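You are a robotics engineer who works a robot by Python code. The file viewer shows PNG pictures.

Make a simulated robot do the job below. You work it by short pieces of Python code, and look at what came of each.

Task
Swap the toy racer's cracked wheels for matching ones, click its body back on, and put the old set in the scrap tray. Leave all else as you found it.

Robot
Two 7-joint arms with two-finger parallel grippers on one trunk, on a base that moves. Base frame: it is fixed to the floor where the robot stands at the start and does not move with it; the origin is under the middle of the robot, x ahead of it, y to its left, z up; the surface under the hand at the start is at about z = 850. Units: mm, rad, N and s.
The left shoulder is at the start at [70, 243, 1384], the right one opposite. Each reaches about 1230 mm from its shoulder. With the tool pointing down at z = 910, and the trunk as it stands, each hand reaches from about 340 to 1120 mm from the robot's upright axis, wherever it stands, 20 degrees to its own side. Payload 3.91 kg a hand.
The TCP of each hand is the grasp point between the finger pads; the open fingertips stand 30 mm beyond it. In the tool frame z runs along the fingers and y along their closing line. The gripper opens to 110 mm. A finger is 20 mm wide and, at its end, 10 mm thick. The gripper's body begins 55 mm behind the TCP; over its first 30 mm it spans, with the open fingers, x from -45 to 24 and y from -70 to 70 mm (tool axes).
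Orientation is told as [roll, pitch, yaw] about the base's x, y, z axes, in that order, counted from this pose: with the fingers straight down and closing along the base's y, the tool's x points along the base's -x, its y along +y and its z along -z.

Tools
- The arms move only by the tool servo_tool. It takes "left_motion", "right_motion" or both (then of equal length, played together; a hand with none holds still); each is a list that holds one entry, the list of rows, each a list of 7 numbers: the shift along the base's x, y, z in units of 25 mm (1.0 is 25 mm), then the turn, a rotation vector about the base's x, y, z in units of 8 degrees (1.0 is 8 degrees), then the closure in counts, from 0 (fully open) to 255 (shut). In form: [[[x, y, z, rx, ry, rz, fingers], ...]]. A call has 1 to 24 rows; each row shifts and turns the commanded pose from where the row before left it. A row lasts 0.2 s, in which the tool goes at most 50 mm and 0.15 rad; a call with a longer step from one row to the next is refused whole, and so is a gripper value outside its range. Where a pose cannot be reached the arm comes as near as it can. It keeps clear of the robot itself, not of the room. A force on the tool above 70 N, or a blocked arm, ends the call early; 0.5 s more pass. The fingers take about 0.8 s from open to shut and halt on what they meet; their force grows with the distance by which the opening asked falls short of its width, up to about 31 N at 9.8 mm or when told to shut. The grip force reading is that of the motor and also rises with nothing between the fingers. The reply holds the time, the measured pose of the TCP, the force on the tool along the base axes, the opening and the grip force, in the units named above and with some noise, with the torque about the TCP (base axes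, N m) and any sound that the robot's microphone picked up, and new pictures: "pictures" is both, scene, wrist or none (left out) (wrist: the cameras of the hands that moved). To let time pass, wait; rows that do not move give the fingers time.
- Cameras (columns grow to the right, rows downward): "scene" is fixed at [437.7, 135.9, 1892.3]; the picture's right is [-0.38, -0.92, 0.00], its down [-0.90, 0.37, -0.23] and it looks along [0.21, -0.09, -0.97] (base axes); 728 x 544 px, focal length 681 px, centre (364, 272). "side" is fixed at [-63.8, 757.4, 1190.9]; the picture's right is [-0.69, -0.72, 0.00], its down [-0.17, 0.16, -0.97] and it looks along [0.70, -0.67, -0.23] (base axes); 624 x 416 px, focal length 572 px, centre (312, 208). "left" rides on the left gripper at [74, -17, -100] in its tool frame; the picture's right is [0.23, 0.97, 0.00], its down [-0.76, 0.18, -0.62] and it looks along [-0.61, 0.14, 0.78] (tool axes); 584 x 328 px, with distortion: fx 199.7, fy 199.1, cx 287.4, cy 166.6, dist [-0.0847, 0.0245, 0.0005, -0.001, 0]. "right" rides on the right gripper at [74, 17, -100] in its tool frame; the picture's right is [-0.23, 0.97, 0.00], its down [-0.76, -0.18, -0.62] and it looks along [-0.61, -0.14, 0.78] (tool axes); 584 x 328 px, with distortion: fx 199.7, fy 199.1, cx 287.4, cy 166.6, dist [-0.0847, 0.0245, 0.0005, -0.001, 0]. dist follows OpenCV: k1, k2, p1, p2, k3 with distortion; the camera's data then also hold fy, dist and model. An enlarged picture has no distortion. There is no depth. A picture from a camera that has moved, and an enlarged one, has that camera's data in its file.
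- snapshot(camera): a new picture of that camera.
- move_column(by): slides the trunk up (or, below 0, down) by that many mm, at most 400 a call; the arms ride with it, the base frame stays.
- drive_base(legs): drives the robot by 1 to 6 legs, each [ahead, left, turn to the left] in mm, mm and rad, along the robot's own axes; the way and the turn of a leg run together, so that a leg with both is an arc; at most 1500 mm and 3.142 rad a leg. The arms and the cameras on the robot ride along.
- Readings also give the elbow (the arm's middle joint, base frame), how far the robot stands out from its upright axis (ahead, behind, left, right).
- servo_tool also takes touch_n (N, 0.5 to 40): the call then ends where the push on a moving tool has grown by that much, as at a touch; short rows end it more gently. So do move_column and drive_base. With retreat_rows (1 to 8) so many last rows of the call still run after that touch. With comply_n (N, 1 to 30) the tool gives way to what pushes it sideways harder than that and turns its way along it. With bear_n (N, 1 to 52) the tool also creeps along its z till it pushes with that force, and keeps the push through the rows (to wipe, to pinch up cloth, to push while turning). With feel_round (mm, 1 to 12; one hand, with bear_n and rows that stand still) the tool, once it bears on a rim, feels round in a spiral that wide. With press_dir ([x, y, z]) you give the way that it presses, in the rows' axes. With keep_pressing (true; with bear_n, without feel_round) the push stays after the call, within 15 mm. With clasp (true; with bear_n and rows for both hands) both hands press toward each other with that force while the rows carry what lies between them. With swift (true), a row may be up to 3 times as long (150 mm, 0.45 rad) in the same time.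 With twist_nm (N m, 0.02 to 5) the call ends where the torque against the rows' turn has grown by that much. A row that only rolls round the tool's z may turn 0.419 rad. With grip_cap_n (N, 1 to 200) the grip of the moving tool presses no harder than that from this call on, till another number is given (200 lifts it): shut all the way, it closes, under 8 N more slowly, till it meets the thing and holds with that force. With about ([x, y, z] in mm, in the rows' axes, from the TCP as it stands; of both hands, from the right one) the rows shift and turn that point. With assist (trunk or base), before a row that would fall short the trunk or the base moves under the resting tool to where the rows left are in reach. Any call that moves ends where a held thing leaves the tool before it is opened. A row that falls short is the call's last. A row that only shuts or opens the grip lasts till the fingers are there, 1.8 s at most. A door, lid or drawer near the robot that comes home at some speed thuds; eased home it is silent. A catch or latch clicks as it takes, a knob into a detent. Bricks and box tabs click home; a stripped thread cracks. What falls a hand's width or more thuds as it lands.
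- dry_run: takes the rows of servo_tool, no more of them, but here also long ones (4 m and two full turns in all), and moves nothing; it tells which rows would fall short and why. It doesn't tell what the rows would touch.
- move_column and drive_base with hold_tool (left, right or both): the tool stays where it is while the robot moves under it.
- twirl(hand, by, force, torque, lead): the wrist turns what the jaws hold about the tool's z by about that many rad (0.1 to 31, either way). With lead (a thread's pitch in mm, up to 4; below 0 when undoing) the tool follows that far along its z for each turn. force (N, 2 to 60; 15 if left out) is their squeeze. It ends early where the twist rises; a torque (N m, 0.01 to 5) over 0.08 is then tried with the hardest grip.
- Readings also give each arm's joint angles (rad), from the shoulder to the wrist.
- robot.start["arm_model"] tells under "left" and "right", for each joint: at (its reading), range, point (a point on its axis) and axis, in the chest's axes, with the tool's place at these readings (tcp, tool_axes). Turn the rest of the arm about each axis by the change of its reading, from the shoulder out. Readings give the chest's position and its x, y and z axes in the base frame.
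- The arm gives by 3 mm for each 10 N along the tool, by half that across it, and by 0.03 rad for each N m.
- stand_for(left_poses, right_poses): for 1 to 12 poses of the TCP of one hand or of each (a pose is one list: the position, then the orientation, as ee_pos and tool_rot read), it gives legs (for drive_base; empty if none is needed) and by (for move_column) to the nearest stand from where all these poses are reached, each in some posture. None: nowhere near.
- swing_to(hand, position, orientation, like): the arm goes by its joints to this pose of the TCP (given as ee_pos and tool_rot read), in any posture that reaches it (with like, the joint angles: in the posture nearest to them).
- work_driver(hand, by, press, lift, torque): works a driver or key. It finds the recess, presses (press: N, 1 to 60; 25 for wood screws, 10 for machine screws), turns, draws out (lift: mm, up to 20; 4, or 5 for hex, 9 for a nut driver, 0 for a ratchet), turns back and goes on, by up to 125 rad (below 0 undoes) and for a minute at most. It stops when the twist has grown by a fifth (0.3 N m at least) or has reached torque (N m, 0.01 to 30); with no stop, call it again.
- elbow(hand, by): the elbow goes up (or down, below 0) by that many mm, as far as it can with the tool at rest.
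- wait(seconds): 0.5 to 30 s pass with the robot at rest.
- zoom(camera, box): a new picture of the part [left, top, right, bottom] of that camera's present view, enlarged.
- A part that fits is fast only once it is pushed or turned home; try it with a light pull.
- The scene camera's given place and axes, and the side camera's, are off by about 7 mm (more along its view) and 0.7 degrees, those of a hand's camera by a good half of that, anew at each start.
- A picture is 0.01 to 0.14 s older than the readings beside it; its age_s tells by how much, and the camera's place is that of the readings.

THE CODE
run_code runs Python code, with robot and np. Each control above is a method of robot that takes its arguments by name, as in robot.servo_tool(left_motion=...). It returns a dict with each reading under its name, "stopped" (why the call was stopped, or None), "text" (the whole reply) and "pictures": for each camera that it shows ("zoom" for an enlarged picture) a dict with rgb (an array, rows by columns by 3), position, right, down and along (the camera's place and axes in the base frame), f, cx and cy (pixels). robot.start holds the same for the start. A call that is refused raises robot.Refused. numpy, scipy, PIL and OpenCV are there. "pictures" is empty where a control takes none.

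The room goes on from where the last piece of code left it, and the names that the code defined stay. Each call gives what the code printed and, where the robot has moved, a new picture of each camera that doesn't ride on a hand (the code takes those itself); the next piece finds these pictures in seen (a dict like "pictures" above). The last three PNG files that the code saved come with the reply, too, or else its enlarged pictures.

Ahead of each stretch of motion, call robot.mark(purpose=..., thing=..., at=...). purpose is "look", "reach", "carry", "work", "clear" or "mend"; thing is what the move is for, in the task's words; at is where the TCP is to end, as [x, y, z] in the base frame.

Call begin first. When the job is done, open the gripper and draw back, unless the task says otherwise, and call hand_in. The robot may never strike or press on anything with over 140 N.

Request:
begin()

```text
The code runs in /workdir/runs/start0.
t: 0.0
left_ee_pos: [600.8, 649.7, 1023.9]
left_tool_rot: [-0.002, 0.003, 0.0]
left_wrist_force: [-0.3, -0.4, -0.5]
left_moment: [-0.01, 0.03, 0.02]
left_opening: 110.2
left_gripper_force: 0.1
left_joint angles: [-0.028, 1.171, 0.04, 1.873, 1.185, -1.688, 0.264]
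left_elbow: [104.5, 739.5, 1174.7]
right_ee_pos: [918.5, -84.8, 1013.7]
right_tool_rot: [-0.001, 0.0, -0.001]
right_wrist_force: [0.2, 1.1, -0.9]
right_moment: [0.0, 0.01, -0.01]
right_opening: 109.8
right_gripper_force: 0.1
right_joint angles: [0.843, 0.169, -0.571, 1.312, 0.565, -1.955, 0.534]
right_elbow: [494.5, -315.9, 1049.0]
trunk travel left (down, up): [-829.0, 111.0]
robot x, y, heading: [2.4, -0.1, 0.003]
stands out: [983.0, 270.0, 836.0, 402.0]
chest position: [11.3, 5.6, 1382.3]
chest axes: [[1.0, 0.0, -0.0084], [0.0, 1.0, -0.0041], [0.0084, 0.0041, 1.0]]
at 0 s; pictures: scene, side
```

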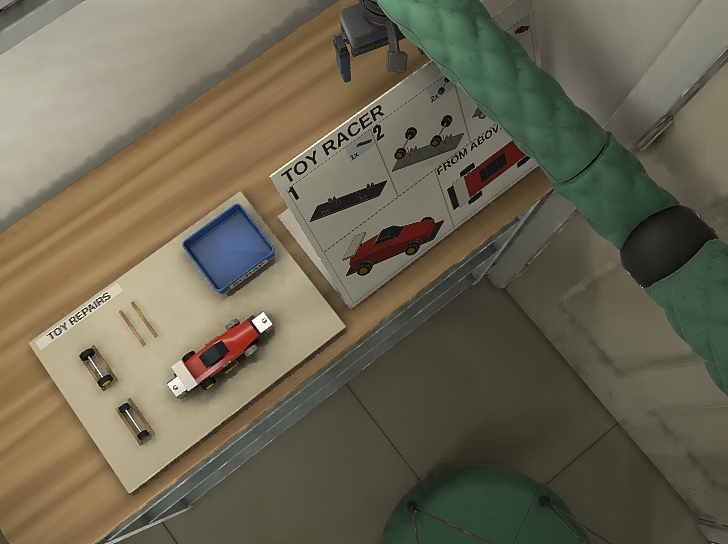

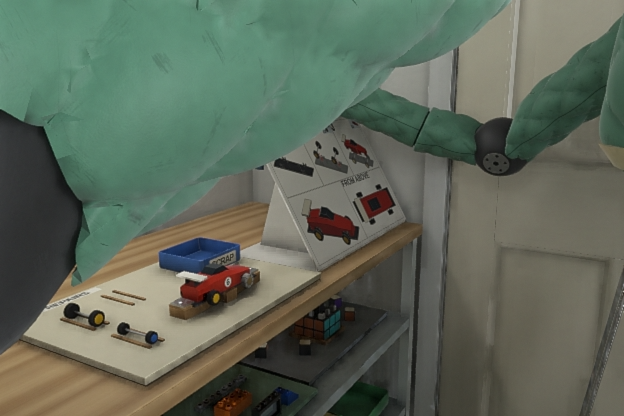

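```python
from PIL import Image
print(robot.start.keys())
def save(p,name):
    Image.fromarray(p['rgb']).save(name)
r=robot.zoom(camera='scene',box=[150,290,290,410]); z1=r['pictures']['zoom']; save(z1,'a.png'); print({k:v for k,v in z1.items() if k!='rgb'}, z1['rgb'].shape)
r=robot.zoom(camera='scene',box=[60,285,200,455]); z2=r['pictures']['zoom']; save(z2,'b.png')
r=robot.zoom(camera='side',box=[160,235,280,325]); z3=r['pictures']['zoom']; save(z3,'c.png')
print(robot.start['arm_model'])
```

```text
dict_keys(['stopped', 'text', 't', 'left_ee_pos', 'left_tool_rot', 'left_wrist_force', 'left_moment', 'left_opening', 'left_gripper_force', 'left_joint angles', 'left_elbow', 'right_ee_pos', 'right_tool_rot', 'right_wrist_force', 'right_moment', 'right_opening', 'right_gripper_force', 'right_joint angles', 'right_elbow', 'trunk travel left (down, up)', 'robot x, y, heading', 'stands out', 'chest position', 'chest axes', 'pictures', 'arm_model'])
{'position': array([ 437.7,  135.9, 1892.3]), 'right': array([-0.3812, -0.9245,  0.    ]), 'down': array([-0.8998,  0.371 , -0.2298]), 'along': array([ 0.2125, -0.0876, -0.9732]), 'f': 3087.1, 'cx': 1016.8, 'cy': -81.6, 'age_s': 0.129} (544, 728, 3)
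{'left': {'at': [-0.0288, 1.17146, 0.03944, 1.87361, 1.18473, -1.68843, 0.26407], 'range': [[-1.15192, 2.96706], [-0.40143, 2.56563], [-2.56563, 2.56563], [0.03491, 2.51327], [-2.86234, 2.86234], [-2.00713, 2.00713], [-3.00197, 3.00197]], 'point': [[58.4, 150.2, 1.9], [58.4, 236.8, 2.2], [57.1, 386.6, -60.2], [91.2, 736.5, -205.4], [254.8, 727.7, -198.1], [579.5, 639.3, -153.9], [580.4, 639.7, -208.9]], 'axis': [[0.0, -1.0, -0.0041], [0.9998, 0.0001, -0.0204], [0.008, -0.9229, 0.385], [0.0206, -0.3848, -0.9228], [-0.9566, 0.2606, -0.13], [-0.2614, -0.9652, -0.0114], [-0.0153, -0.0077, 0.9999]], 'slides': [False, False, False, False, False, False, False], 'tcp': [582.4, 640.7, -343.9], 'tool_axes': [[-0.9999, 0.0006, -0.0152], [0.0005, 1.0, 0.0077], [0.0153, 0.0077, -0.9999]]}, 'right': {'at': [0.84299, 0.16912, -0.5702, 1.31284, 0.56618, -1.95494, 0.53477], 'range': [[-1.15192, 2.96706], [-0.40143, 2.56563], [-2.56563, 2.56563], [0.03491, 2.51327], [-2.86234, 2.86234], [-2.00713, 2.00713], [-3.00197, 3.00197]], 'point': [[58.4, -161.5, 0.6], [58.4, -248.2, 0.2], [178.7, -275.0, -105.3], [482.5, -318.1, -330.0], [629.7, -254.0, -296.4], [898.4, -94.4, -163.8], [899.2, -94.1, -218.8]], 'axis': [[0.0, -1.0, -0.0041], [-0.6589, 0.0031, -0.7522], [0.7415, -0.1656, -0.6502], [0.2491, -0.8318, 0.496], [0.7915, 0.47, 0.3906], [0.5096, -0.8604, 0.0026], [0.0161, 0.0065, -0.9998]], 'slides': [False, False, False, False, False, False, False], 'tcp': [901.4, -93.2, -353.8], 'tool_axes': [[-0.9999, 0.0, -0.0161], [-0.0001, 1.0, 0.0065], [0.0161, 0.0065, -0.9998]]}}
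at 0 s; pictures: a.png, b.png, c.png
```

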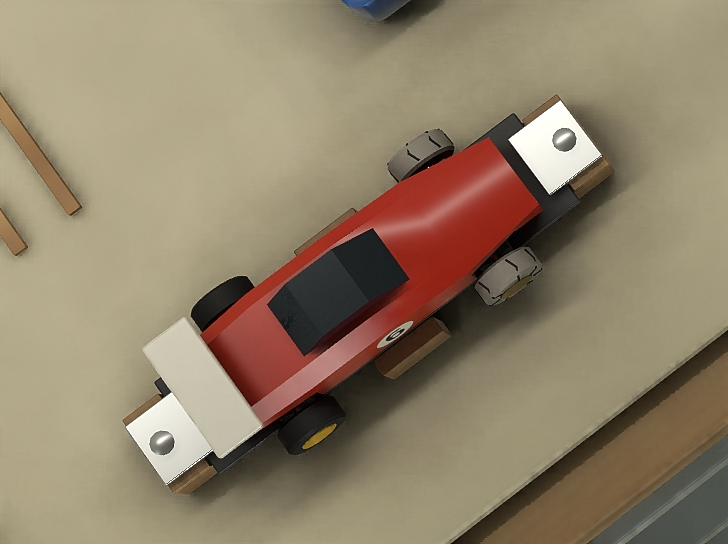

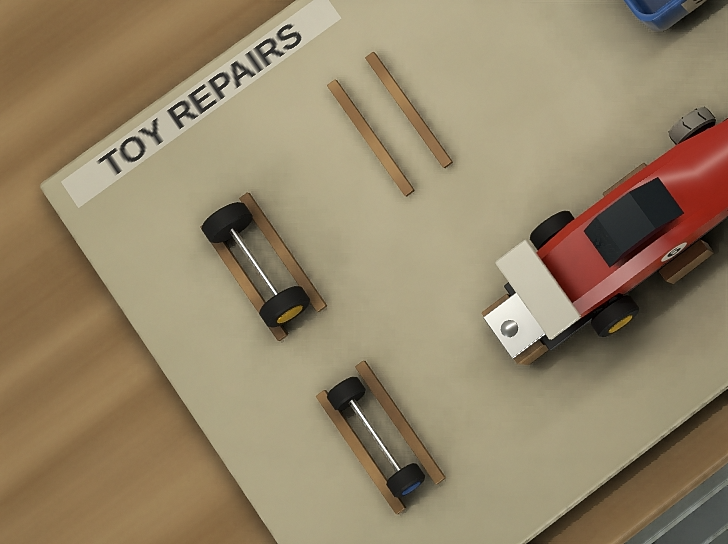

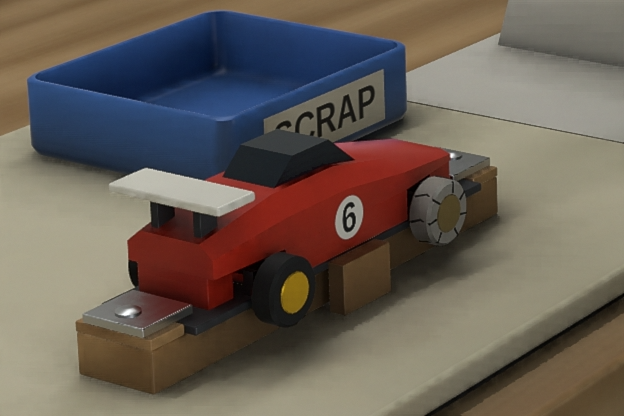

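```python
r=robot.zoom(camera='scene',box=[270,60,470,240]); save(r['pictures']['zoom'],'a.png')
r=robot.zoom(camera='scene',box=[320,130,550,310]); save(r['pictures']['zoom'],'b.png')
r=robot.zoom(camera='side',box=[260,110,420,270]); save(r['pictures']['zoom'],'c.png')
```

```text
at 0 s; pictures: a.png, b.png, c.png
```

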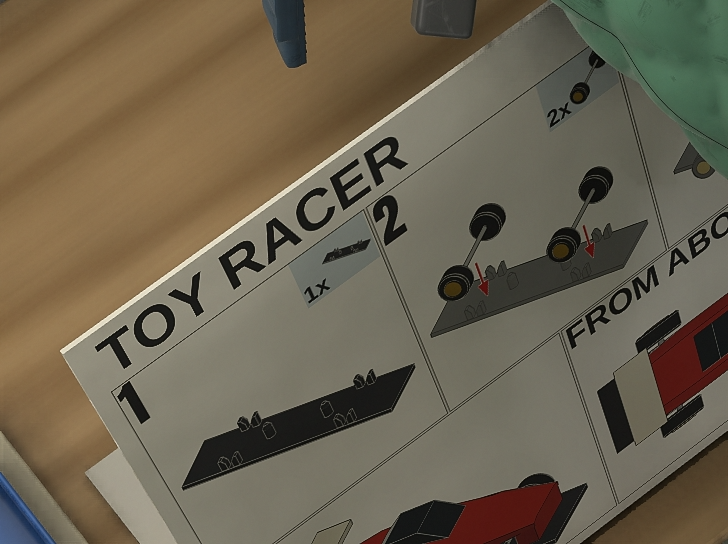

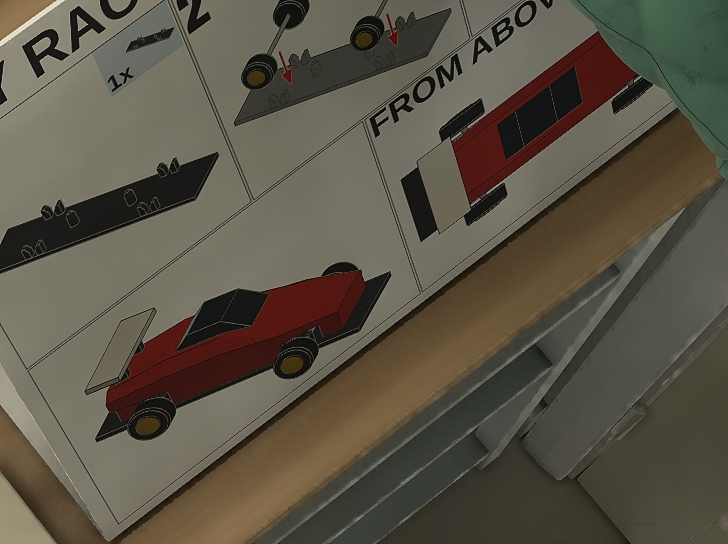

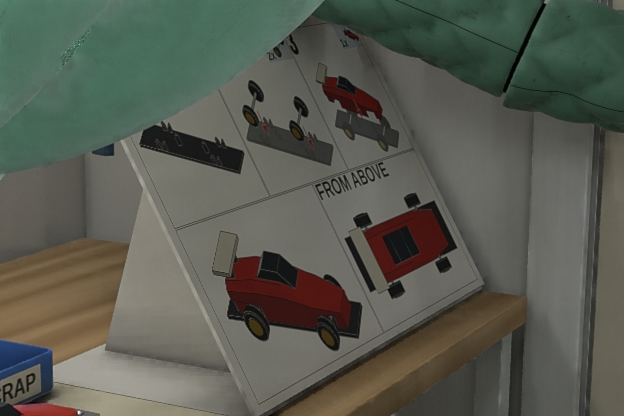

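```python
r=robot.zoom(camera='scene',box=[300,160,400,235]); save(r['pictures']['zoom'],'a.png')
r=robot.zoom(camera='side',box=[325,115,395,175]); save(r['pictures']['zoom'],'b.png')
r=robot.zoom(camera='side',box=[50,275,180,360]); z4=r['pictures']['zoom']; save(z4,'c.png')
for k,v in robot.start['pictures'].items(): print(k,{a:b for a,b in v.items() if a!='rgb'})
```

```text
scene {'position': array([ 437.7,  135.9, 1892.3]), 'right': array([-0.3812, -0.9245,  0.    ]), 'down': array([-0.8998,  0.371 , -0.2298]), 'along': array([ 0.2125, -0.0876, -0.9732]), 'f': 681.0, 'cx': 364.0, 'cy': 272.0, 'age_s': 0.129}
right {'position': array([ 844.1,  -67. , 1115.7]), 'right': array([ 0.2262,  0.974 , -0.0033]), 'down': array([ 0.7621, -0.1749,  0.6234]), 'along': array([ 0.6067, -0.1435, -0.7819]), 'f': 199.7, 'cx': 287.4, 'cy': 166.6, 'fy': 199.1, 'dist': array([-0.0847,  0.0245,  0.0005, -0.001 ,  0.    ]), 'model': 'radial', 'age_s': 0.112}
left {'position': array([ 527.5,  631.9, 1123.3]), 'right': array([-2.260e-01,  9.741e-01, -4.000e-04]), 'down': array([0.762 , 0.1771, 0.6228]), 'along': array([ 0.6067,  0.1405, -0.7824]), 'f': 199.7, 'cx': 287.4, 'cy': 166.6, 'fy': 199.1, 'dist': array([-0.0847,  0.0245,  0.0005, -0.001 ,  0.    ]), 'model': 'radial', 'age_s': 0.129}
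side {'position': array([ -63.8,  757.4, 1190.9]), 'right': array([-0.6915, -0.7224,  0.    ]), 'down': array([-0.1694,  0.1621, -0.9721]), 'along': array([ 0.7023, -0.6722, -0.2345]), 'f': 571.5, 'cx': 312.0, 'cy': 208.0, 'age_s': 0.135}
at 0 s; pictures: a.png, b.png, c.png
```

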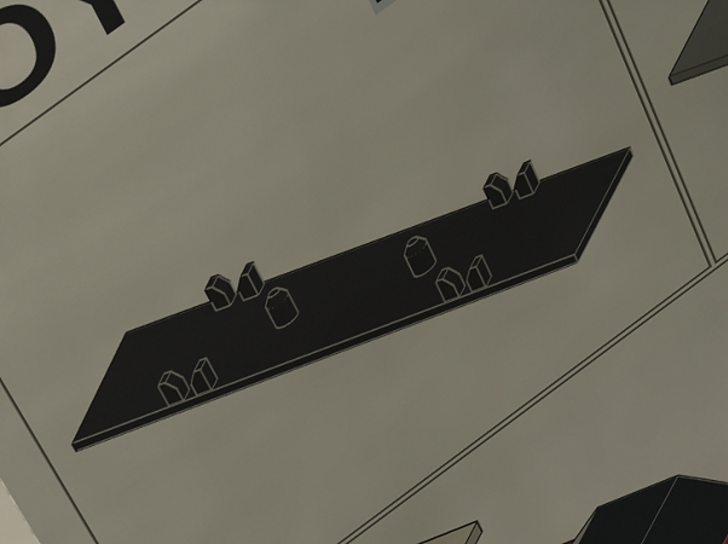

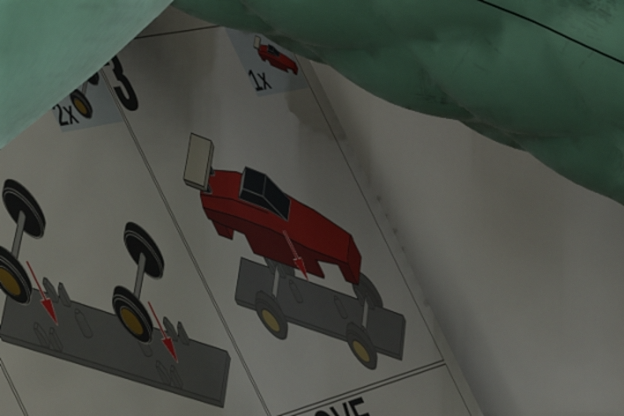

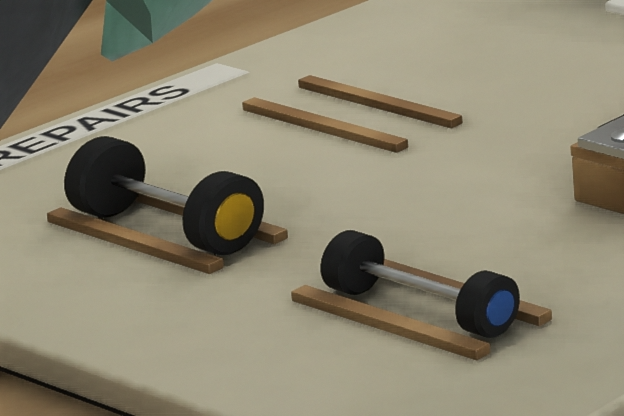

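```python
r=robot.snapshot(camera='left'); L0=r['pictures']['left']; save(L0,'a.png'); print({a:b for a,b in L0.items() if a!='rgb'})
r=robot.snapshot(camera='right'); R0=r['pictures']['right']; save(R0,'b.png')
```

```text
{'position': array([ 527.5,  631.9, 1123.3]), 'right': array([-2.260e-01,  9.741e-01, -4.000e-04]), 'down': array([0.762 , 0.1771, 0.6228]), 'along': array([ 0.6067,  0.1405, -0.7824]), 'f': 199.7, 'cx': 287.4, 'cy': 166.6, 'fy': 199.1, 'dist': array([-0.0847,  0.0245,  0.0005, -0.001 ,  0.    ]), 'model': 'radial', 'age_s': 0.129}
at 0 s; pictures: a.png, b.png
```

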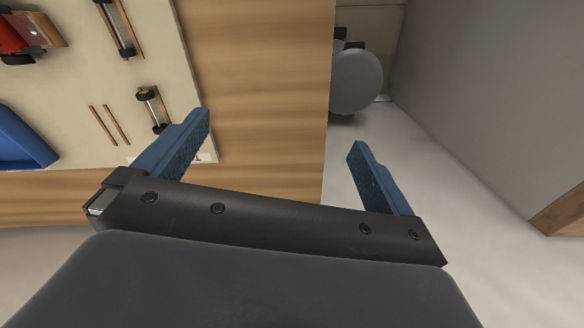

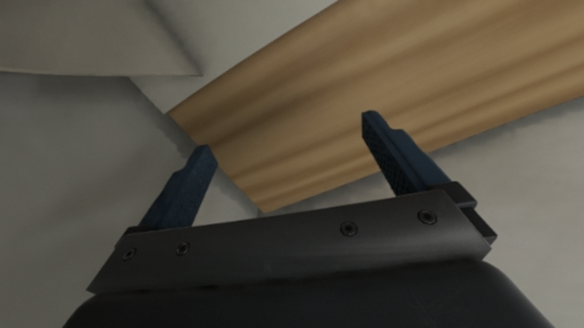

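```python
import cv2
from scipy.spatial.transform import Rotation as Rot
from scipy.optimize import least_squares
np.set_printoptions(precision=2,suppress=True,linewidth=160)
def Rm(p): return np.array([p['right'],p['down'],p['along']]).T
def normpt(p,uv):
    if 'dist' in p and p['dist'] is not None:
        K=np.array([[p['f'],0,p['cx']],[0,p.get('fy',p['f']),p['cy']],[0,0,1]])
        q=cv2.undistortPointsIter(np.array([[uv]],float),K,np.array(p['dist']),None,None,(3,100,1e-9))[0,0]
    else: q=np.array([(uv[0]-p['cx'])/p['f'],(uv[1]-p['cy'])/p.get('fy',p['f'])])
    return np.array([q[0],q[1],1.])
def ray(p,uv):
    d=Rm(p)@normpt(p,uv); return np.array(p['position'],float),d/np.linalg.norm(d)
def onz(p,uv,z):
    o,d=ray(p,uv); return o+d*(z-o[2])/d[2]
def tri(*obs):
    A=np.zeros((3,3));b=np.zeros(3);rs=[ray(p,uv) for p,uv in obs]
    for o,d in rs:
        M=np.eye(3)-np.outer(d,d);A+=M;b+=M@o
    X=np.linalg.solve(A,b)
    return X,[round(float(np.linalg.norm(np.cross(X-o,d))),1) for o,d in rs]
def proj(p,X):
    c=Rm(p).T@(np.array(X,float)-p['position'])
    if 'dist' in p and p['dist'] is not None:
        K=np.array([[p['f'],0,p['cx']],[0,p.get('fy',p['f']),p['cy']],[0,0,1]])
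        return cv2.projectPoints(c.reshape(1,3),np.zeros(3),np.zeros(3),K,np.array(p['dist']))[0][0,0]
    return np.array([p['cx']+p['f']*c[0]/c[2],p['cy']+p.get('fy',p['f'])*c[1]/c[2]])
def zoom(cam,box,name=None):
    p=robot.zoom(camera=cam,box=box)['pictures']['zoom']
    if name: save(p,name)
    return p
print('rear screw',tri((z1,(162,442)),(z3,(128,312))))
print('rear hub',tri((z1,(320,436)),(z3,(294,292))))
print('front hub',tri((z1,(516,289)),(z3,(448,211))))
print('six',tri((z1,(395,334)),(z3,(348,216))))
print('yellow hub',tri((z2,(289,315)),(z4,(235,216))))
print('blue hub',tri((z2,(409,488)),(z4,(500,308))))
lz1=zoom('left',[0,0,180,100],'a.png'); lz2=zoom('left',[70,70,230,170],'b.png')
print({a:b for a,b in lz1.items() if a!='rgb'},lz1['rgb'].shape)
S=robot.start['pictures']['scene'];D=robot.start['pictures']['side']
print('card bottom left',tri((S,(353,308)),(D,(321,271))))
print('card bottom right?',tri((S,(555,180)),(D,(405,221))))
print('board corner',tri((S,(130,492)),(D,(146,378))))
print('board corner',tri((S,(345,326)),(D,(320,274))))
```

```text
rear screw (array([605.66, 370.69, 872.43]), [2.1, 2.1])
rear hub (array([588.07, 322.52, 870.48]), [1.9, 1.9])
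front hub (array([608.55, 246.31, 871.74]), [1.8, 1.8])
six (array([608.34, 287.04, 880.72]), [1.9, 1.9])
yellow hub (array([652.77, 467.46, 861.81]), [2.9, 2.9])
blue hub (array([556.06, 439.66, 859.08]), [1.6, 1.6])
{'position': array([ 527.5,  631.9, 1123.3]), 'right': array([-0.23,  0.97, -0.  ]), 'down': array([0.76, 0.18, 0.62]), 'along': array([ 0.61,  0.14, -0.78]), 'f': 588.1, 'cx': 903.5, 'cy': 530.3, 'age_s': 0.129} (327, 584, 3)
card bottom left (array([620.24,  79.77, 843.26]), [0.5, 0.5])
card bottom right? (array([ 700.17, -292.78,  852.09]), [15.1, 15.1])
board corner (array([491.29, 485.99, 848.93]), [1.7, 1.7])
board corner (array([598.37, 102.72, 849.15]), [1.3, 1.3])
at 0 s; pictures: a.png, b.png
```

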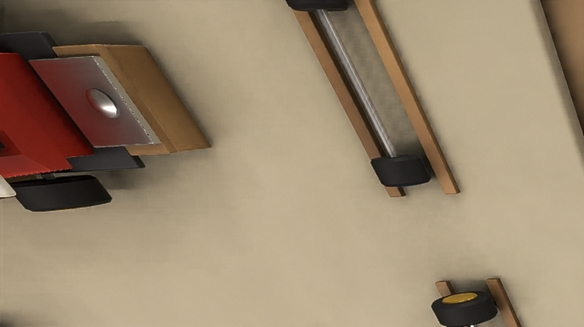

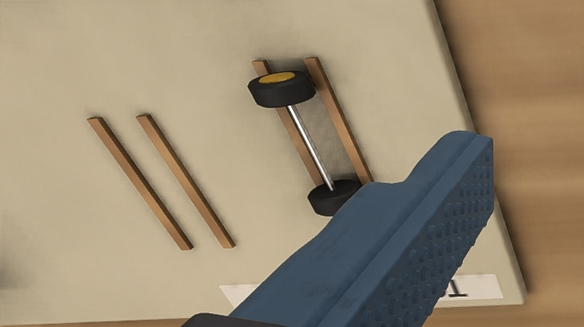

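```python
from PIL import ImageDraw
def show(p,name,box=None,s=2,grid=50,pts=None,lines=None,gain=1.0,gamma=1.0):
    a=p['rgb'].astype(float)/255; a=np.clip((a*gain)**gamma,0,1); im=Image.fromarray((a*255).astype(np.uint8))
    if box is None: box=[0,0,im.width,im.height]
    im=im.crop(box).resize((int((box[2]-box[0])*s),int((box[3]-box[1])*s)),Image.BICUBIC)
    d=ImageDraw.Draw(im)
    T=lambda q:((q[0]-box[0])*s,(q[1]-box[1])*s)
    if grid:
        for x in range((box[0]//grid+1)*grid,box[2],grid): d.line([((x-box[0])*s,0),((x-box[0])*s,8)],fill='yellow'); d.text(((x-box[0])*s+2,8),str(x),fill='yellow')
        for y in range((box[1]//grid+1)*grid,box[3],grid): d.line([(0,(y-box[1])*s),(8,(y-box[1])*s)],fill='yellow'); d.text((10,(y-box[1])*s-4),str(y),fill='yellow')
    for q in (pts or []):
        x,y=T(q); d.line([(x-5,y),(x+5,y)],fill='lime'); d.line([(x,y-5),(x,y+5)],fill='lime')
    for l in (lines or []): d.line([T(q) for q in l],fill='cyan')
    im.save(name)
sA=zoom('scene',[160,308,281,402]); show(sA,'a.png',gamma=0.7)
dA=zoom('side',[163,255,267,324]); show(dA,'b.png',gamma=0.7)
sB=zoom('scene',[62,335,183,455]); show(sB,'c.png',gamma=0.7)
```

```text
at 0 s; pictures: a.png, b.png, c.png
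```

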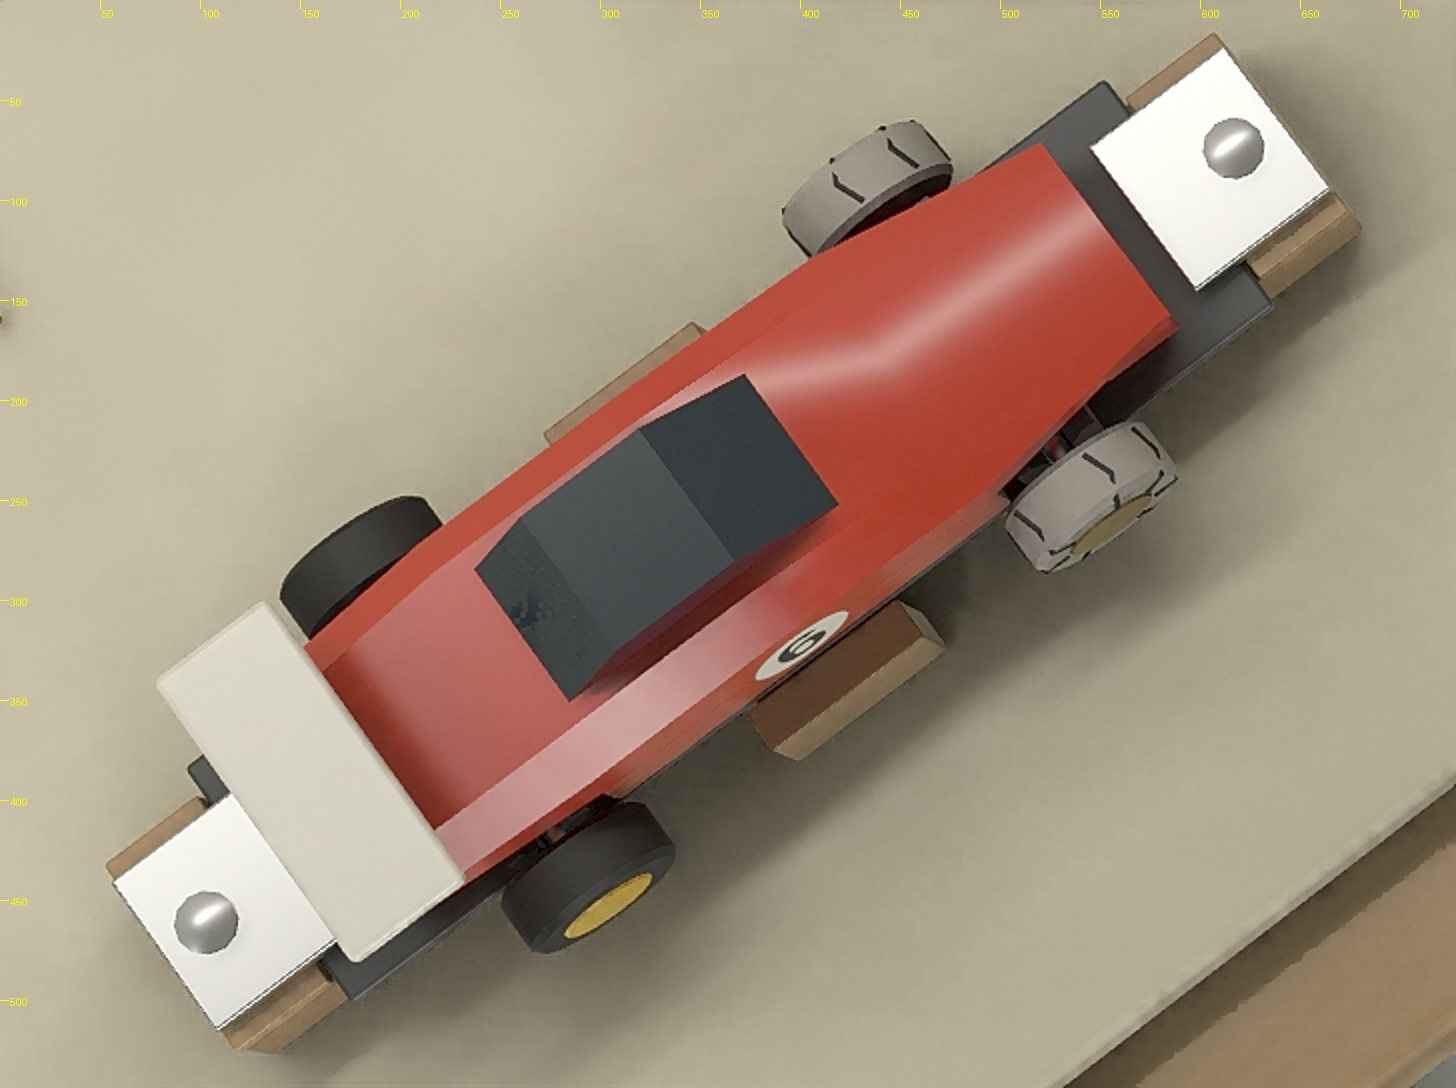

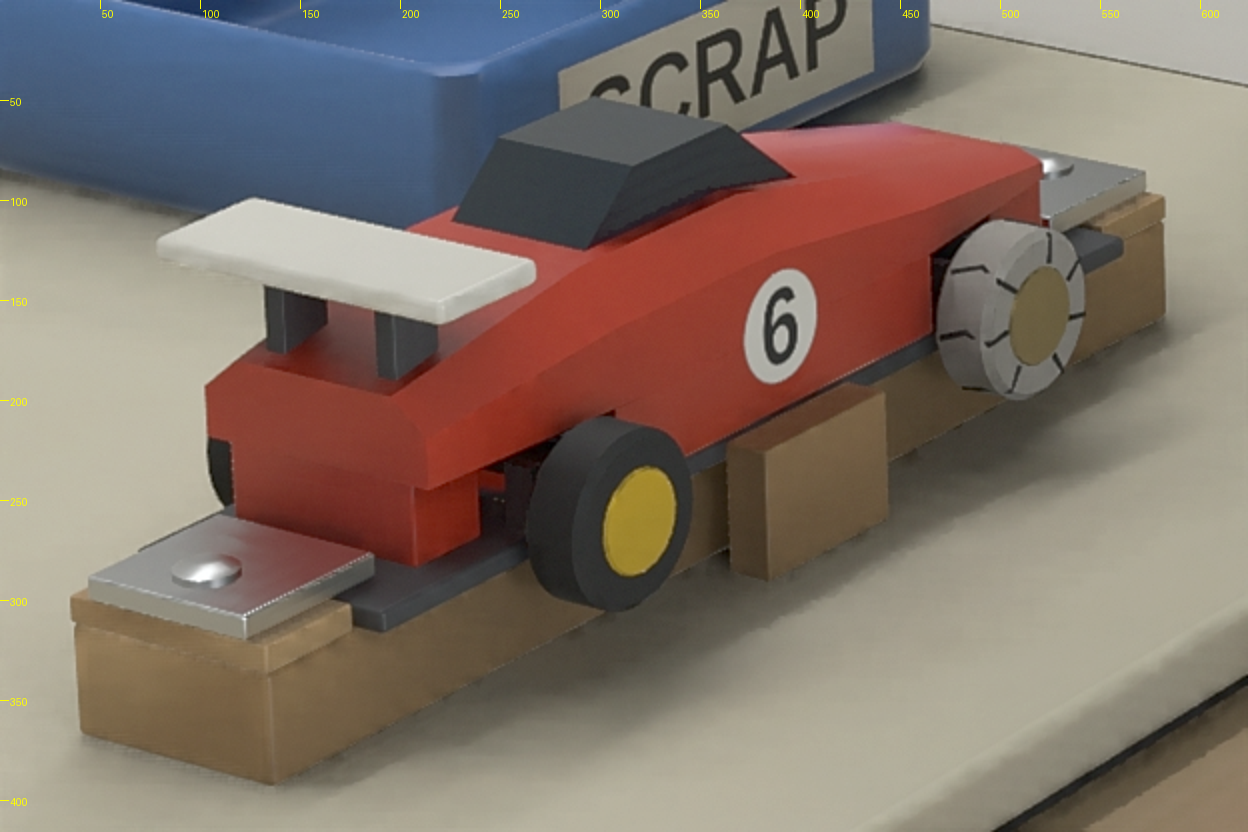

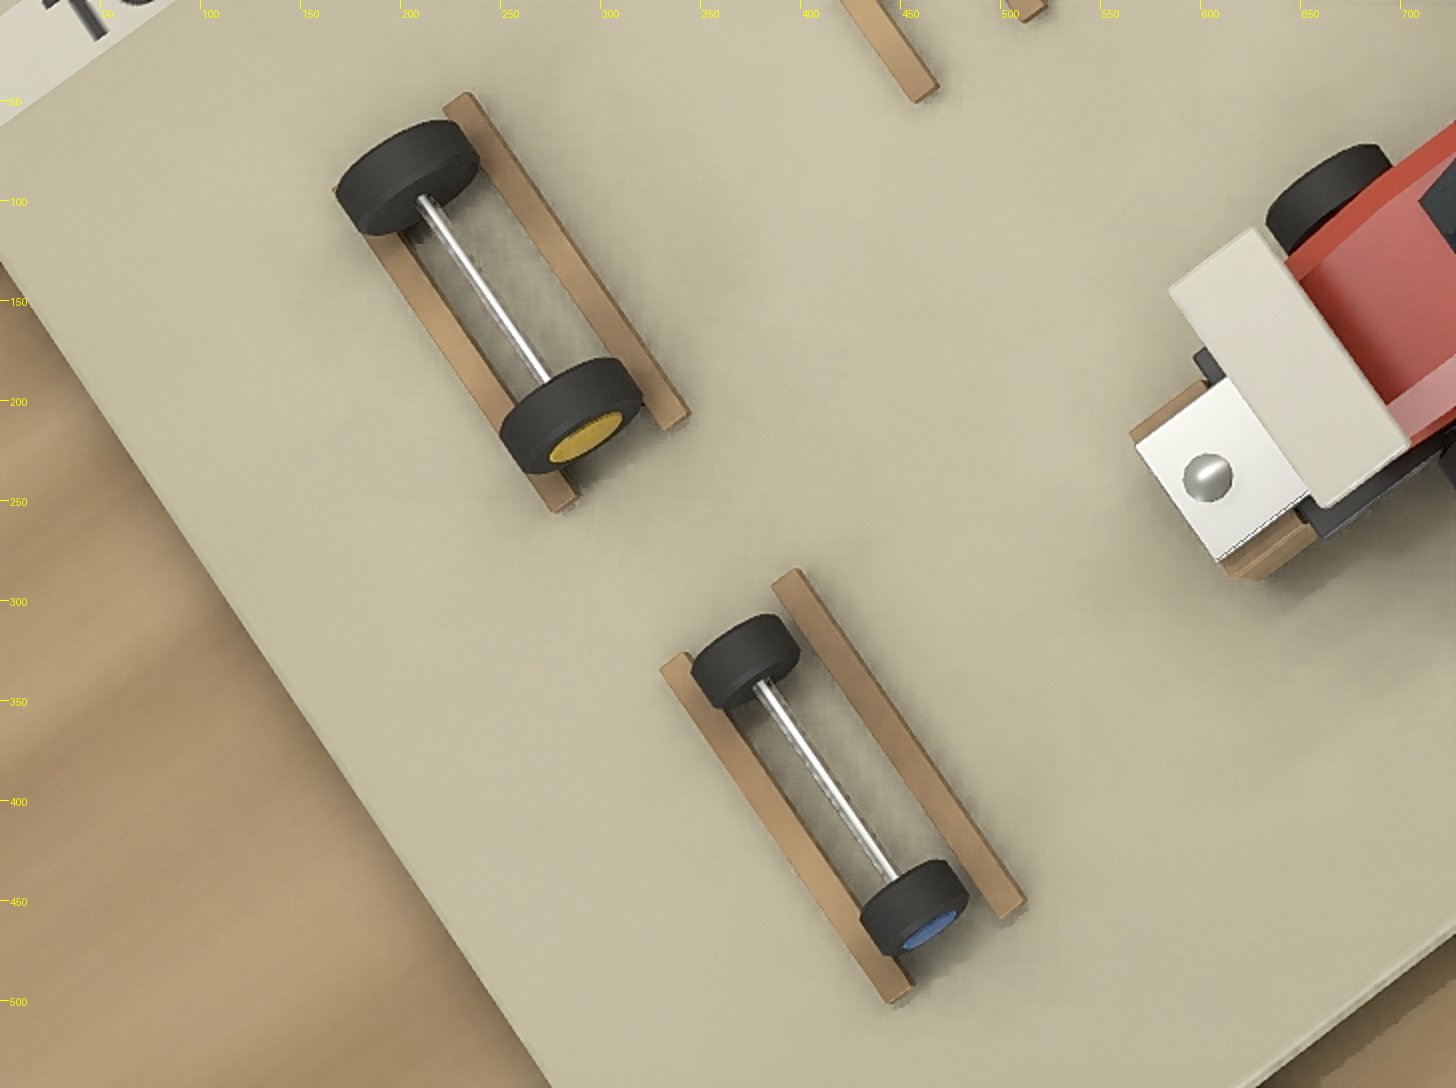

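```python
h=lambda u,v:(u/2,v/2)
F={'rplate_nr':((217,1028),(244,617)),'rplate_fr':((113,881),(89,577)),'rscrew':((206,921),(207,568)),'fscrew':((1233,147),(1050,163)),
'fplate_nf':((1327,187),(1144,172)),'roof_rf':((521,517),(499,138)),'roof_rn':((615,648),(633,166)),'roof_fn':((735,560),(724,124)),'roof_ff':((639,428),(592,98)),
'cab_rf':((475,569),(452,220)),'cab_rn':((570,700),(586,249)),'cab_fn':((838,504),(794,176)),'ch_rn':((350,996),(383,614)),'ch_fn':((1271,305),(1122,238)),
'blk_tr':((778,749),(767,453)),'blk_tf':((921,623),(885,391)),'blk_br':((797,760),(769,580)),'hub_r':((608,905),(640,520)),'hub_f':((1110,523),(1039,316)),'six':((801,645),(780,326)),
'sp_rf':((157,684),(157,243)),'sp_rn':((353,961),(441,306)),'sp_fn':((463,880),(535,263)),'sp_ff':((263,602),(253,198))}
P={k:tri((sA,h(*a)),(dA,h(*b))) for k,(a,b) in F.items()}
C=(P['rscrew'][0]+P['fscrew'][0])/2; u=P['fscrew'][0]-P['rscrew'][0]; print(C,u,np.degrees(np.arctan2(u[1],u[0])))
u[2]=0;u/=np.linalg.norm(u); v=np.array([-u[1],u[0],0])
loc=lambda X:np.array([(X-C)@u,(X-C)@v,X[2]])
for k,(X,e) in P.items(): print(k,X,loc(X),e)
for n,q,z in [('ch_ff',(1104,81),867),('ch_rf',(188,765),867),('nose_f',(1043,144),884),('nose_n',(1175,322),884),('side_f',(630,388),888),('side_f2',(810,258),886),('side_f3',(443,526),888)]: print(n,loc(onz(sA,h(*q),z)))
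for n,q,z in [('y axle far',(422,198),861.5),('y axle near',(546,380),861.5),('yhub',(586,437),861.5)]: print(n,onz(sB,h(*q),z),loc(onz(sB,h(*q),z)))
for n,q in [('t1',(183,243)),('t2',(238,204)),('t3',(274,251)),('t4',(220,290))]: print(n,onz(S,q,876),loc(onz(S,q,876)))
print('tray',tri((S,(220,290)),(D,(200.5,261))),tri((S,(183,243)),(D,(159,252))))
print('card top-left',tri((S,(270,177)),(D,(258,150))))
```

```text
[627.11 292.15 873.27] [  43.19 -157.03    0.6 ] -74.62290041580648
rplate_nr [592.33 373.89 871.89] [-88.04 -11.86 871.89] [2.0, 2.0]
rplate_fr [615.16 380.5  871.71] [-88.36  11.91 871.71] [2.2, 2.2]
rscrew [605.52 370.66 872.97] [-81.43   0.   872.97] [2.1, 2.1]
fscrew [648.7  213.63 873.56] [ 81.43   0.   873.56] [1.4, 1.4]
fplate_nf [639.47 204.36 872.33] [ 87.92 -11.36 872.33] [1.6, 1.6]
roof_rf [632.76 310.75 904.67] [-16.44  10.38 904.67] [2.0, 2.0]
roof_rn [612.59 304.97 904.84] [-16.22 -10.6  904.84] [1.7, 1.7]
roof_fn [617.42 287.65 904.85] [  1.76 -10.54 904.85] [2.0, 2.0]
roof_ff [637.77 293.43 904.53] [  1.59  10.62 904.53] [2.1, 2.1]
cab_rf [630.31 319.66 896.74] [-25.68  10.38 896.74] [2.0, 2.0]
cab_rn [610.08 313.82 896.91] [-25.41 -10.68 896.91] [1.8, 1.8]
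cab_fn [621.08 274.82 893.85] [ 15.11 -10.41 893.85] [1.9, 1.9]
ch_rn [589.99 357.35 868.16] [-72.71 -18.5  868.16] [1.6, 1.6]
ch_fn [628.44 216.91 868.87] [ 72.9  -18.67 868.87] [1.6, 1.6]
blk_tr [598.81 296.09 868.61] [-11.3  -26.24 868.61] [1.8, 1.8]
blk_tf [606.64 273.03 868.43] [ 13.01 -24.8  868.43] [1.2, 1.2]
blk_br [598.97 296.67 851.9 ] [-11.82 -25.93 851.9 ] [1.6, 1.6]
hub_r [587.98 322.52 870.57] [-39.66 -29.68 870.57] [1.6, 1.6]
hub_f [609.31 245.91 870.63] [ 39.87 -29.42 870.63] [1.5, 1.5]
six [608.23 287.01 880.35] [ -0.05 -19.56 880.35] [1.7, 1.7]
sp_rf [630.68 360.09 903.82] [-64.56  21.46 903.82] [2.3, 2.3]
sp_rn [588.7  348.03 904.31] [-64.07 -22.22 904.31] [1.8, 1.8]
sp_fn [592.91 332.19 904.42] [-47.68 -22.36 904.42] [1.9, 1.9]
sp_ff [635.13 344.3  904.45] [-48.16  21.56 904.45] [2.2, 2.2]
ch_ff [ 73.77  17.8  867.  ]
ch_rf [-71.81  17.54 867.  ]
nose_f [ 63.18  11.91 884.  ]
nose_n [ 63.14 -17.33 884.  ]
side_f [  3.26  17.66 888.  ]
side_f2 [ 30.95  17.74 886.  ]
side_f3 [-25.65  17.76 888.  ]
y axle far [699.54 477.81 861.5 ] [-159.81  119.07  861.5 ]
y axle near [662.85 467.72 861.5 ] [-159.8    81.02  861.5 ]
yhub [651.39 464.4  861.5 ] [-159.65   69.09  861.5 ]
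t1 [809.17 286.03 876.  ] [ 54.17 173.92 876.  ]
t2 [836.49 185.53 876.  ] [158.32 173.62 876.  ]
t3 [743.42 160.24 876.  ] [158.03  77.17 876.  ]
t4 [717.21 258.05 876.  ] [ 56.77  77.83 876.  ]
tray (array([718.9, 260.9, 879.6]), [4.1, 4.1]) (array([809.68, 288.1 , 880.27]), [3.2, 3.2])
card top-left (array([ 775.16,  113.76, 1051.38]), [15.8, 15.8])
at 0 s; pictures: none, as the robot has not moved
```

```python
lf1=zoom('left',[120,95,262,175]); lf2=zoom('left',[310,130,452,210])
rf1=zoom('right',[120,135,262,215]); rf2=zoom('right',[320,100,462,180])
def stack(ps,name,s=2,**k):
    ims=[]
    for i,p in enumerate(ps):
        show(p,'/tmp/t.png',s=s,**k); ims.append(Image.open('/tmp/t.png').copy())
    W=max(i.width for i in ims); o=Image.new('RGB',(W,sum(i.height for i in ims))); y=0
    for i in ims: o.paste(i,(0,y)); y+=i.height
    o.save(name); print([i.size for i in ims])
stack([lf1,lf2],'a.png',gamma=0.6); stack([rf1,rf2],'b.png',gamma=0.6)
cz=zoom('side',[240,150,420,280]); show(cz,'c.png',gamma=0.7)
```

```text
[(1168, 654), (1168, 654)]
[(1168, 654), (1168, 654)]
at 0 s; pictures: t.png, b.png, c.png
```

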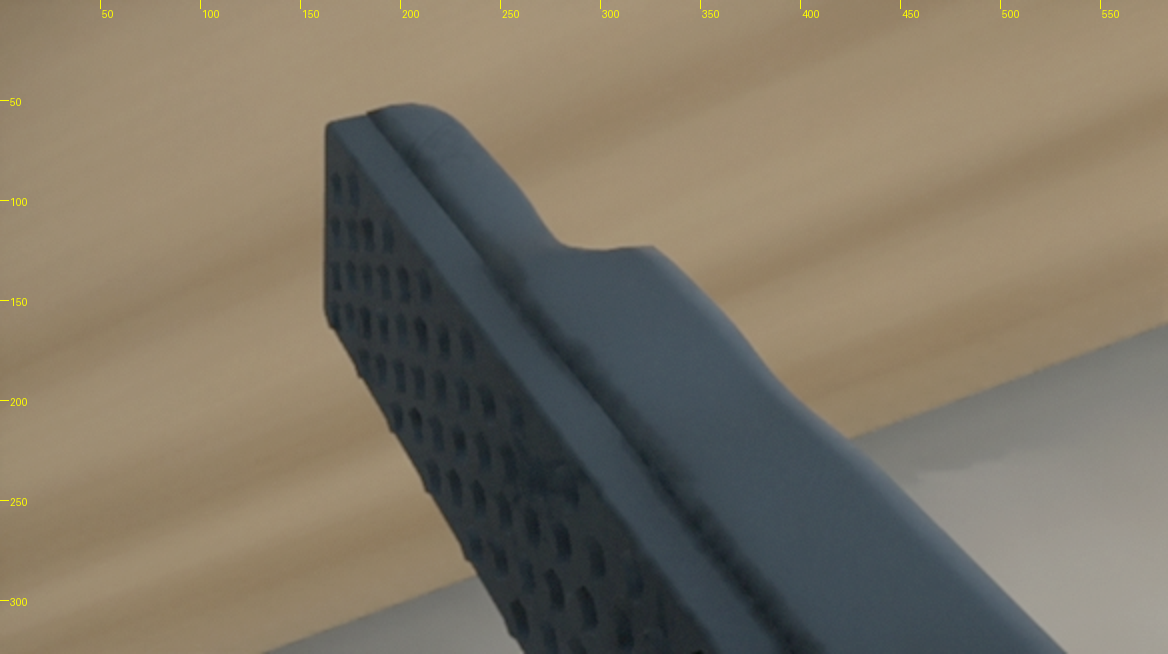

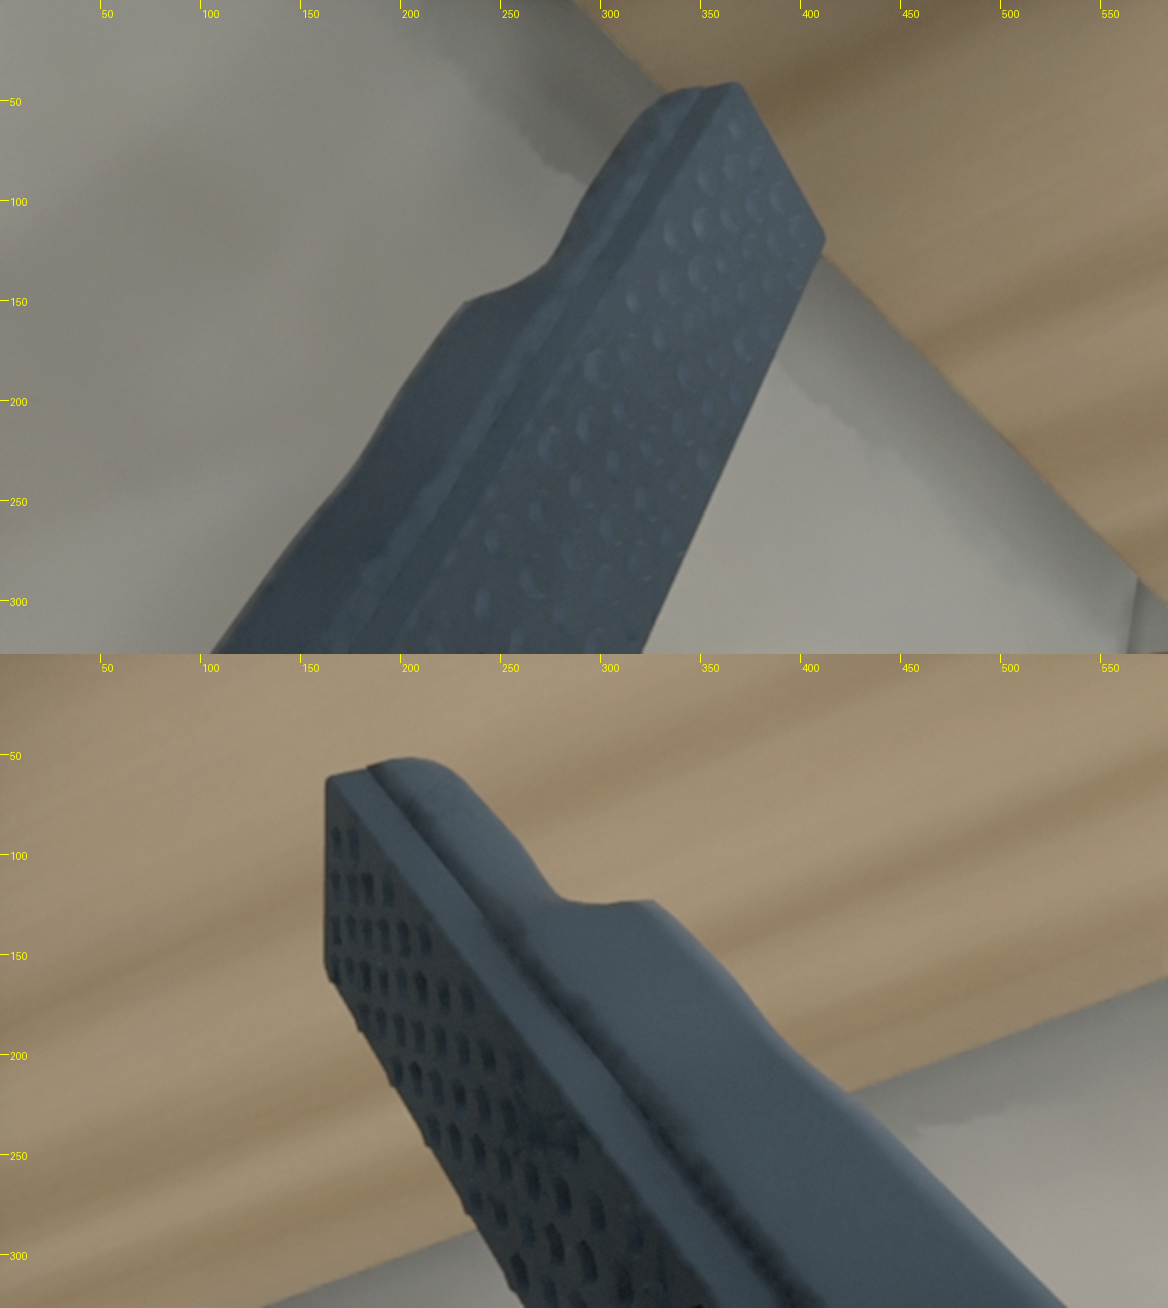

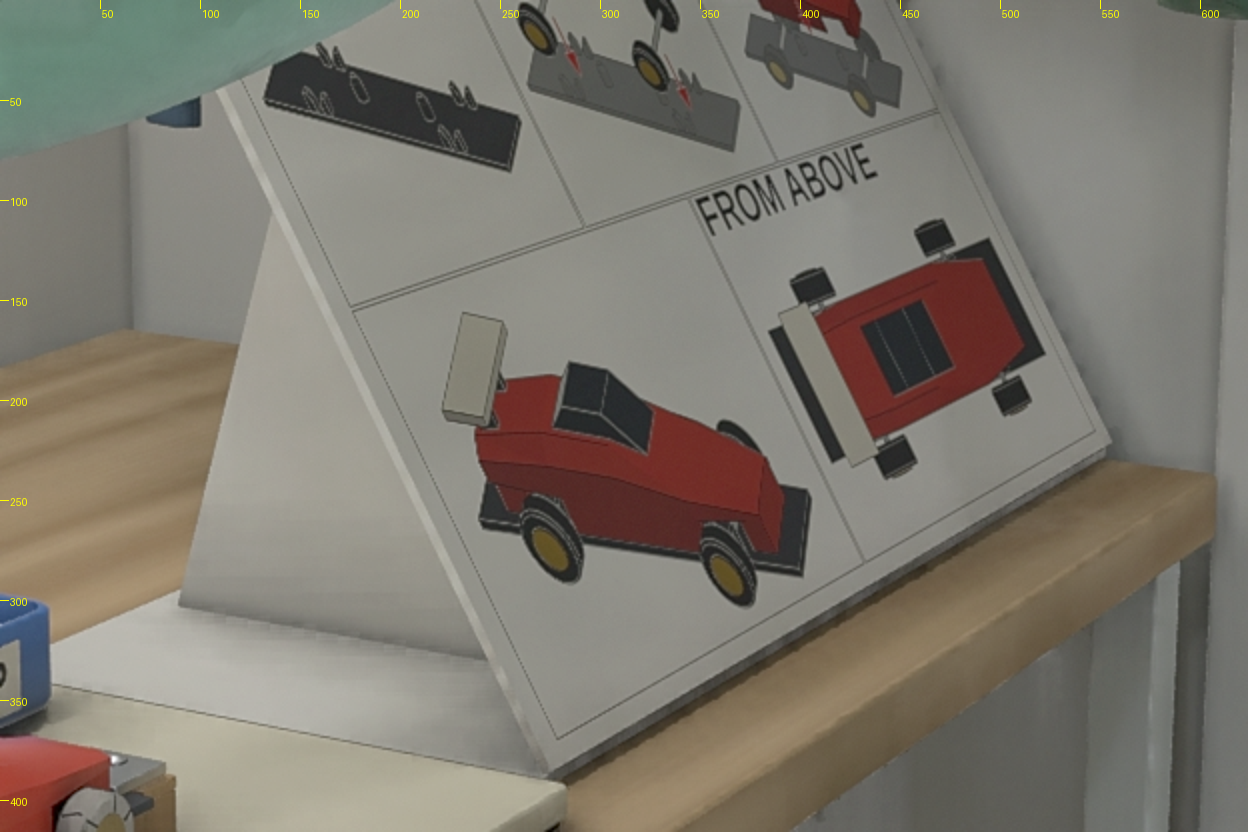

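```python
import io
def render(p,box=None,s=2,grid=50,pts=None,lines=None,gain=1.0,gamma=1.0):
    a=p['rgb'].astype(float)/255; a=np.clip((a*gain)**gamma,0,1); im=Image.fromarray((a*255).astype(np.uint8))
    if box is None: box=[0,0,im.width,im.height]
    im=im.crop(box).resize((int((box[2]-box[0])*s),int((box[3]-box[1])*s)),Image.BICUBIC)
    d=ImageDraw.Draw(im)
    T=lambda q:((q[0]-box[0])*s,(q[1]-box[1])*s)
    if grid:
        for x in range((box[0]//grid+1)*grid,box[2],grid): d.line([((x-box[0])*s,0),((x-box[0])*s,8)],fill='yellow'); d.text(((x-box[0])*s+2,8),str(x),fill='yellow')
        for y in range((box[1]//grid+1)*grid,box[3],grid): d.line([(0,(y-box[1])*s),(8,(y-box[1])*s)],fill='yellow'); d.text((10,(y-box[1])*s-4),str(y),fill='yellow')
    for q in (pts if pts is not None else []):
        x,y=T(q); d.line([(x-5,y),(x+5,y)],fill='lime'); d.line([(x,y-5),(x,y+5)],fill='lime')
    for l in (lines or []): d.line([T(q) for q in l],fill='cyan')
    return im
def vstack(ims,name):
    W=max(i.width for i in ims); o=Image.new('RGB',(W,sum(i.height for i in ims))); y=0
    for i in ims: o.paste(i,(0,y)); y+=i.height
    o.save(name)
def stack(ps,name,**k): vstack([render(p,**k) for p in ps],name)
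stack([lf1,lf2],'a.png',gamma=0.6)
lz3=zoom('left',[0,5,98,60]); lz4=zoom('left',[75,83,185,150])
stack([lz3,lz4],'b.png',gamma=0.7)
show(z4,'c.png',gamma=0.8)
# card top
o1,d1=ray(cz,h(553,775)); _,d2=ray(cz,h(226,90)); n=np.cross(d1,d2); o,d=ray(S,(270,177)); X=o+d*((o1-o)@n)/(d@n); print('card top-left',X,loc(X))
o,d=ray(S,(353,308)); X=o+d*((o1-o)@n)/(d@n); print('card bottom-left',X,loc(X))
R0m=np.diag([-1.,1,-1])
def toolR(rpy): return Rot.from_euler('xyz',rpy).as_matrix()@R0m
st=robot.start
Rr=toolR(st['right_tool_rot']); pr=np.array(st['right_ee_pos'])
for p,y in ((rf1,-55),(rf2,55)):
    for x in (10,-10): print(y,x,2*proj(p,pr+Rr@np.array([x,y,30])))
Rl=toolR(st['left_tool_rot']); pl=np.array(st['left_ee_pos'])
for p,y in ((lf1,-55),(lf2,55)):
    for x in (10,-10): print(y,x,2*proj(p,pl+Rl@np.array([x,y,30])))
print(Rl.T@(L0['position']-pl),Rr.T@(R0['position']-pr))
r=robot.snapshot(camera='left'); print(r['text']); print(r.keys())
```

```text
card top-left [ 765.11  126.06 1103.5 ] [ 196.74   89.02 1103.5 ]
card bottom-left [621.49  78.91 833.81] [204.12 -61.96 833.81]
-55 10 [798.24  51.65]
-55 -10 [882.12 209.75]
55 10 [318.73 104.8 ]
55 -10 [318.4  295.54]
-55 10 [784.85 140.94]
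-55 -10 [785.53 337.55]
55 10 [406.61  98.7 ]
55 -10 [320.01 258.13]
[ 73.6  -18.   -99.14] [  74.42   17.62 -102.02]
taken
dict_keys(['stopped', 'text', 'taken', 'pictures'])
at 0 s; pictures: a.png, b.png, c.png
```

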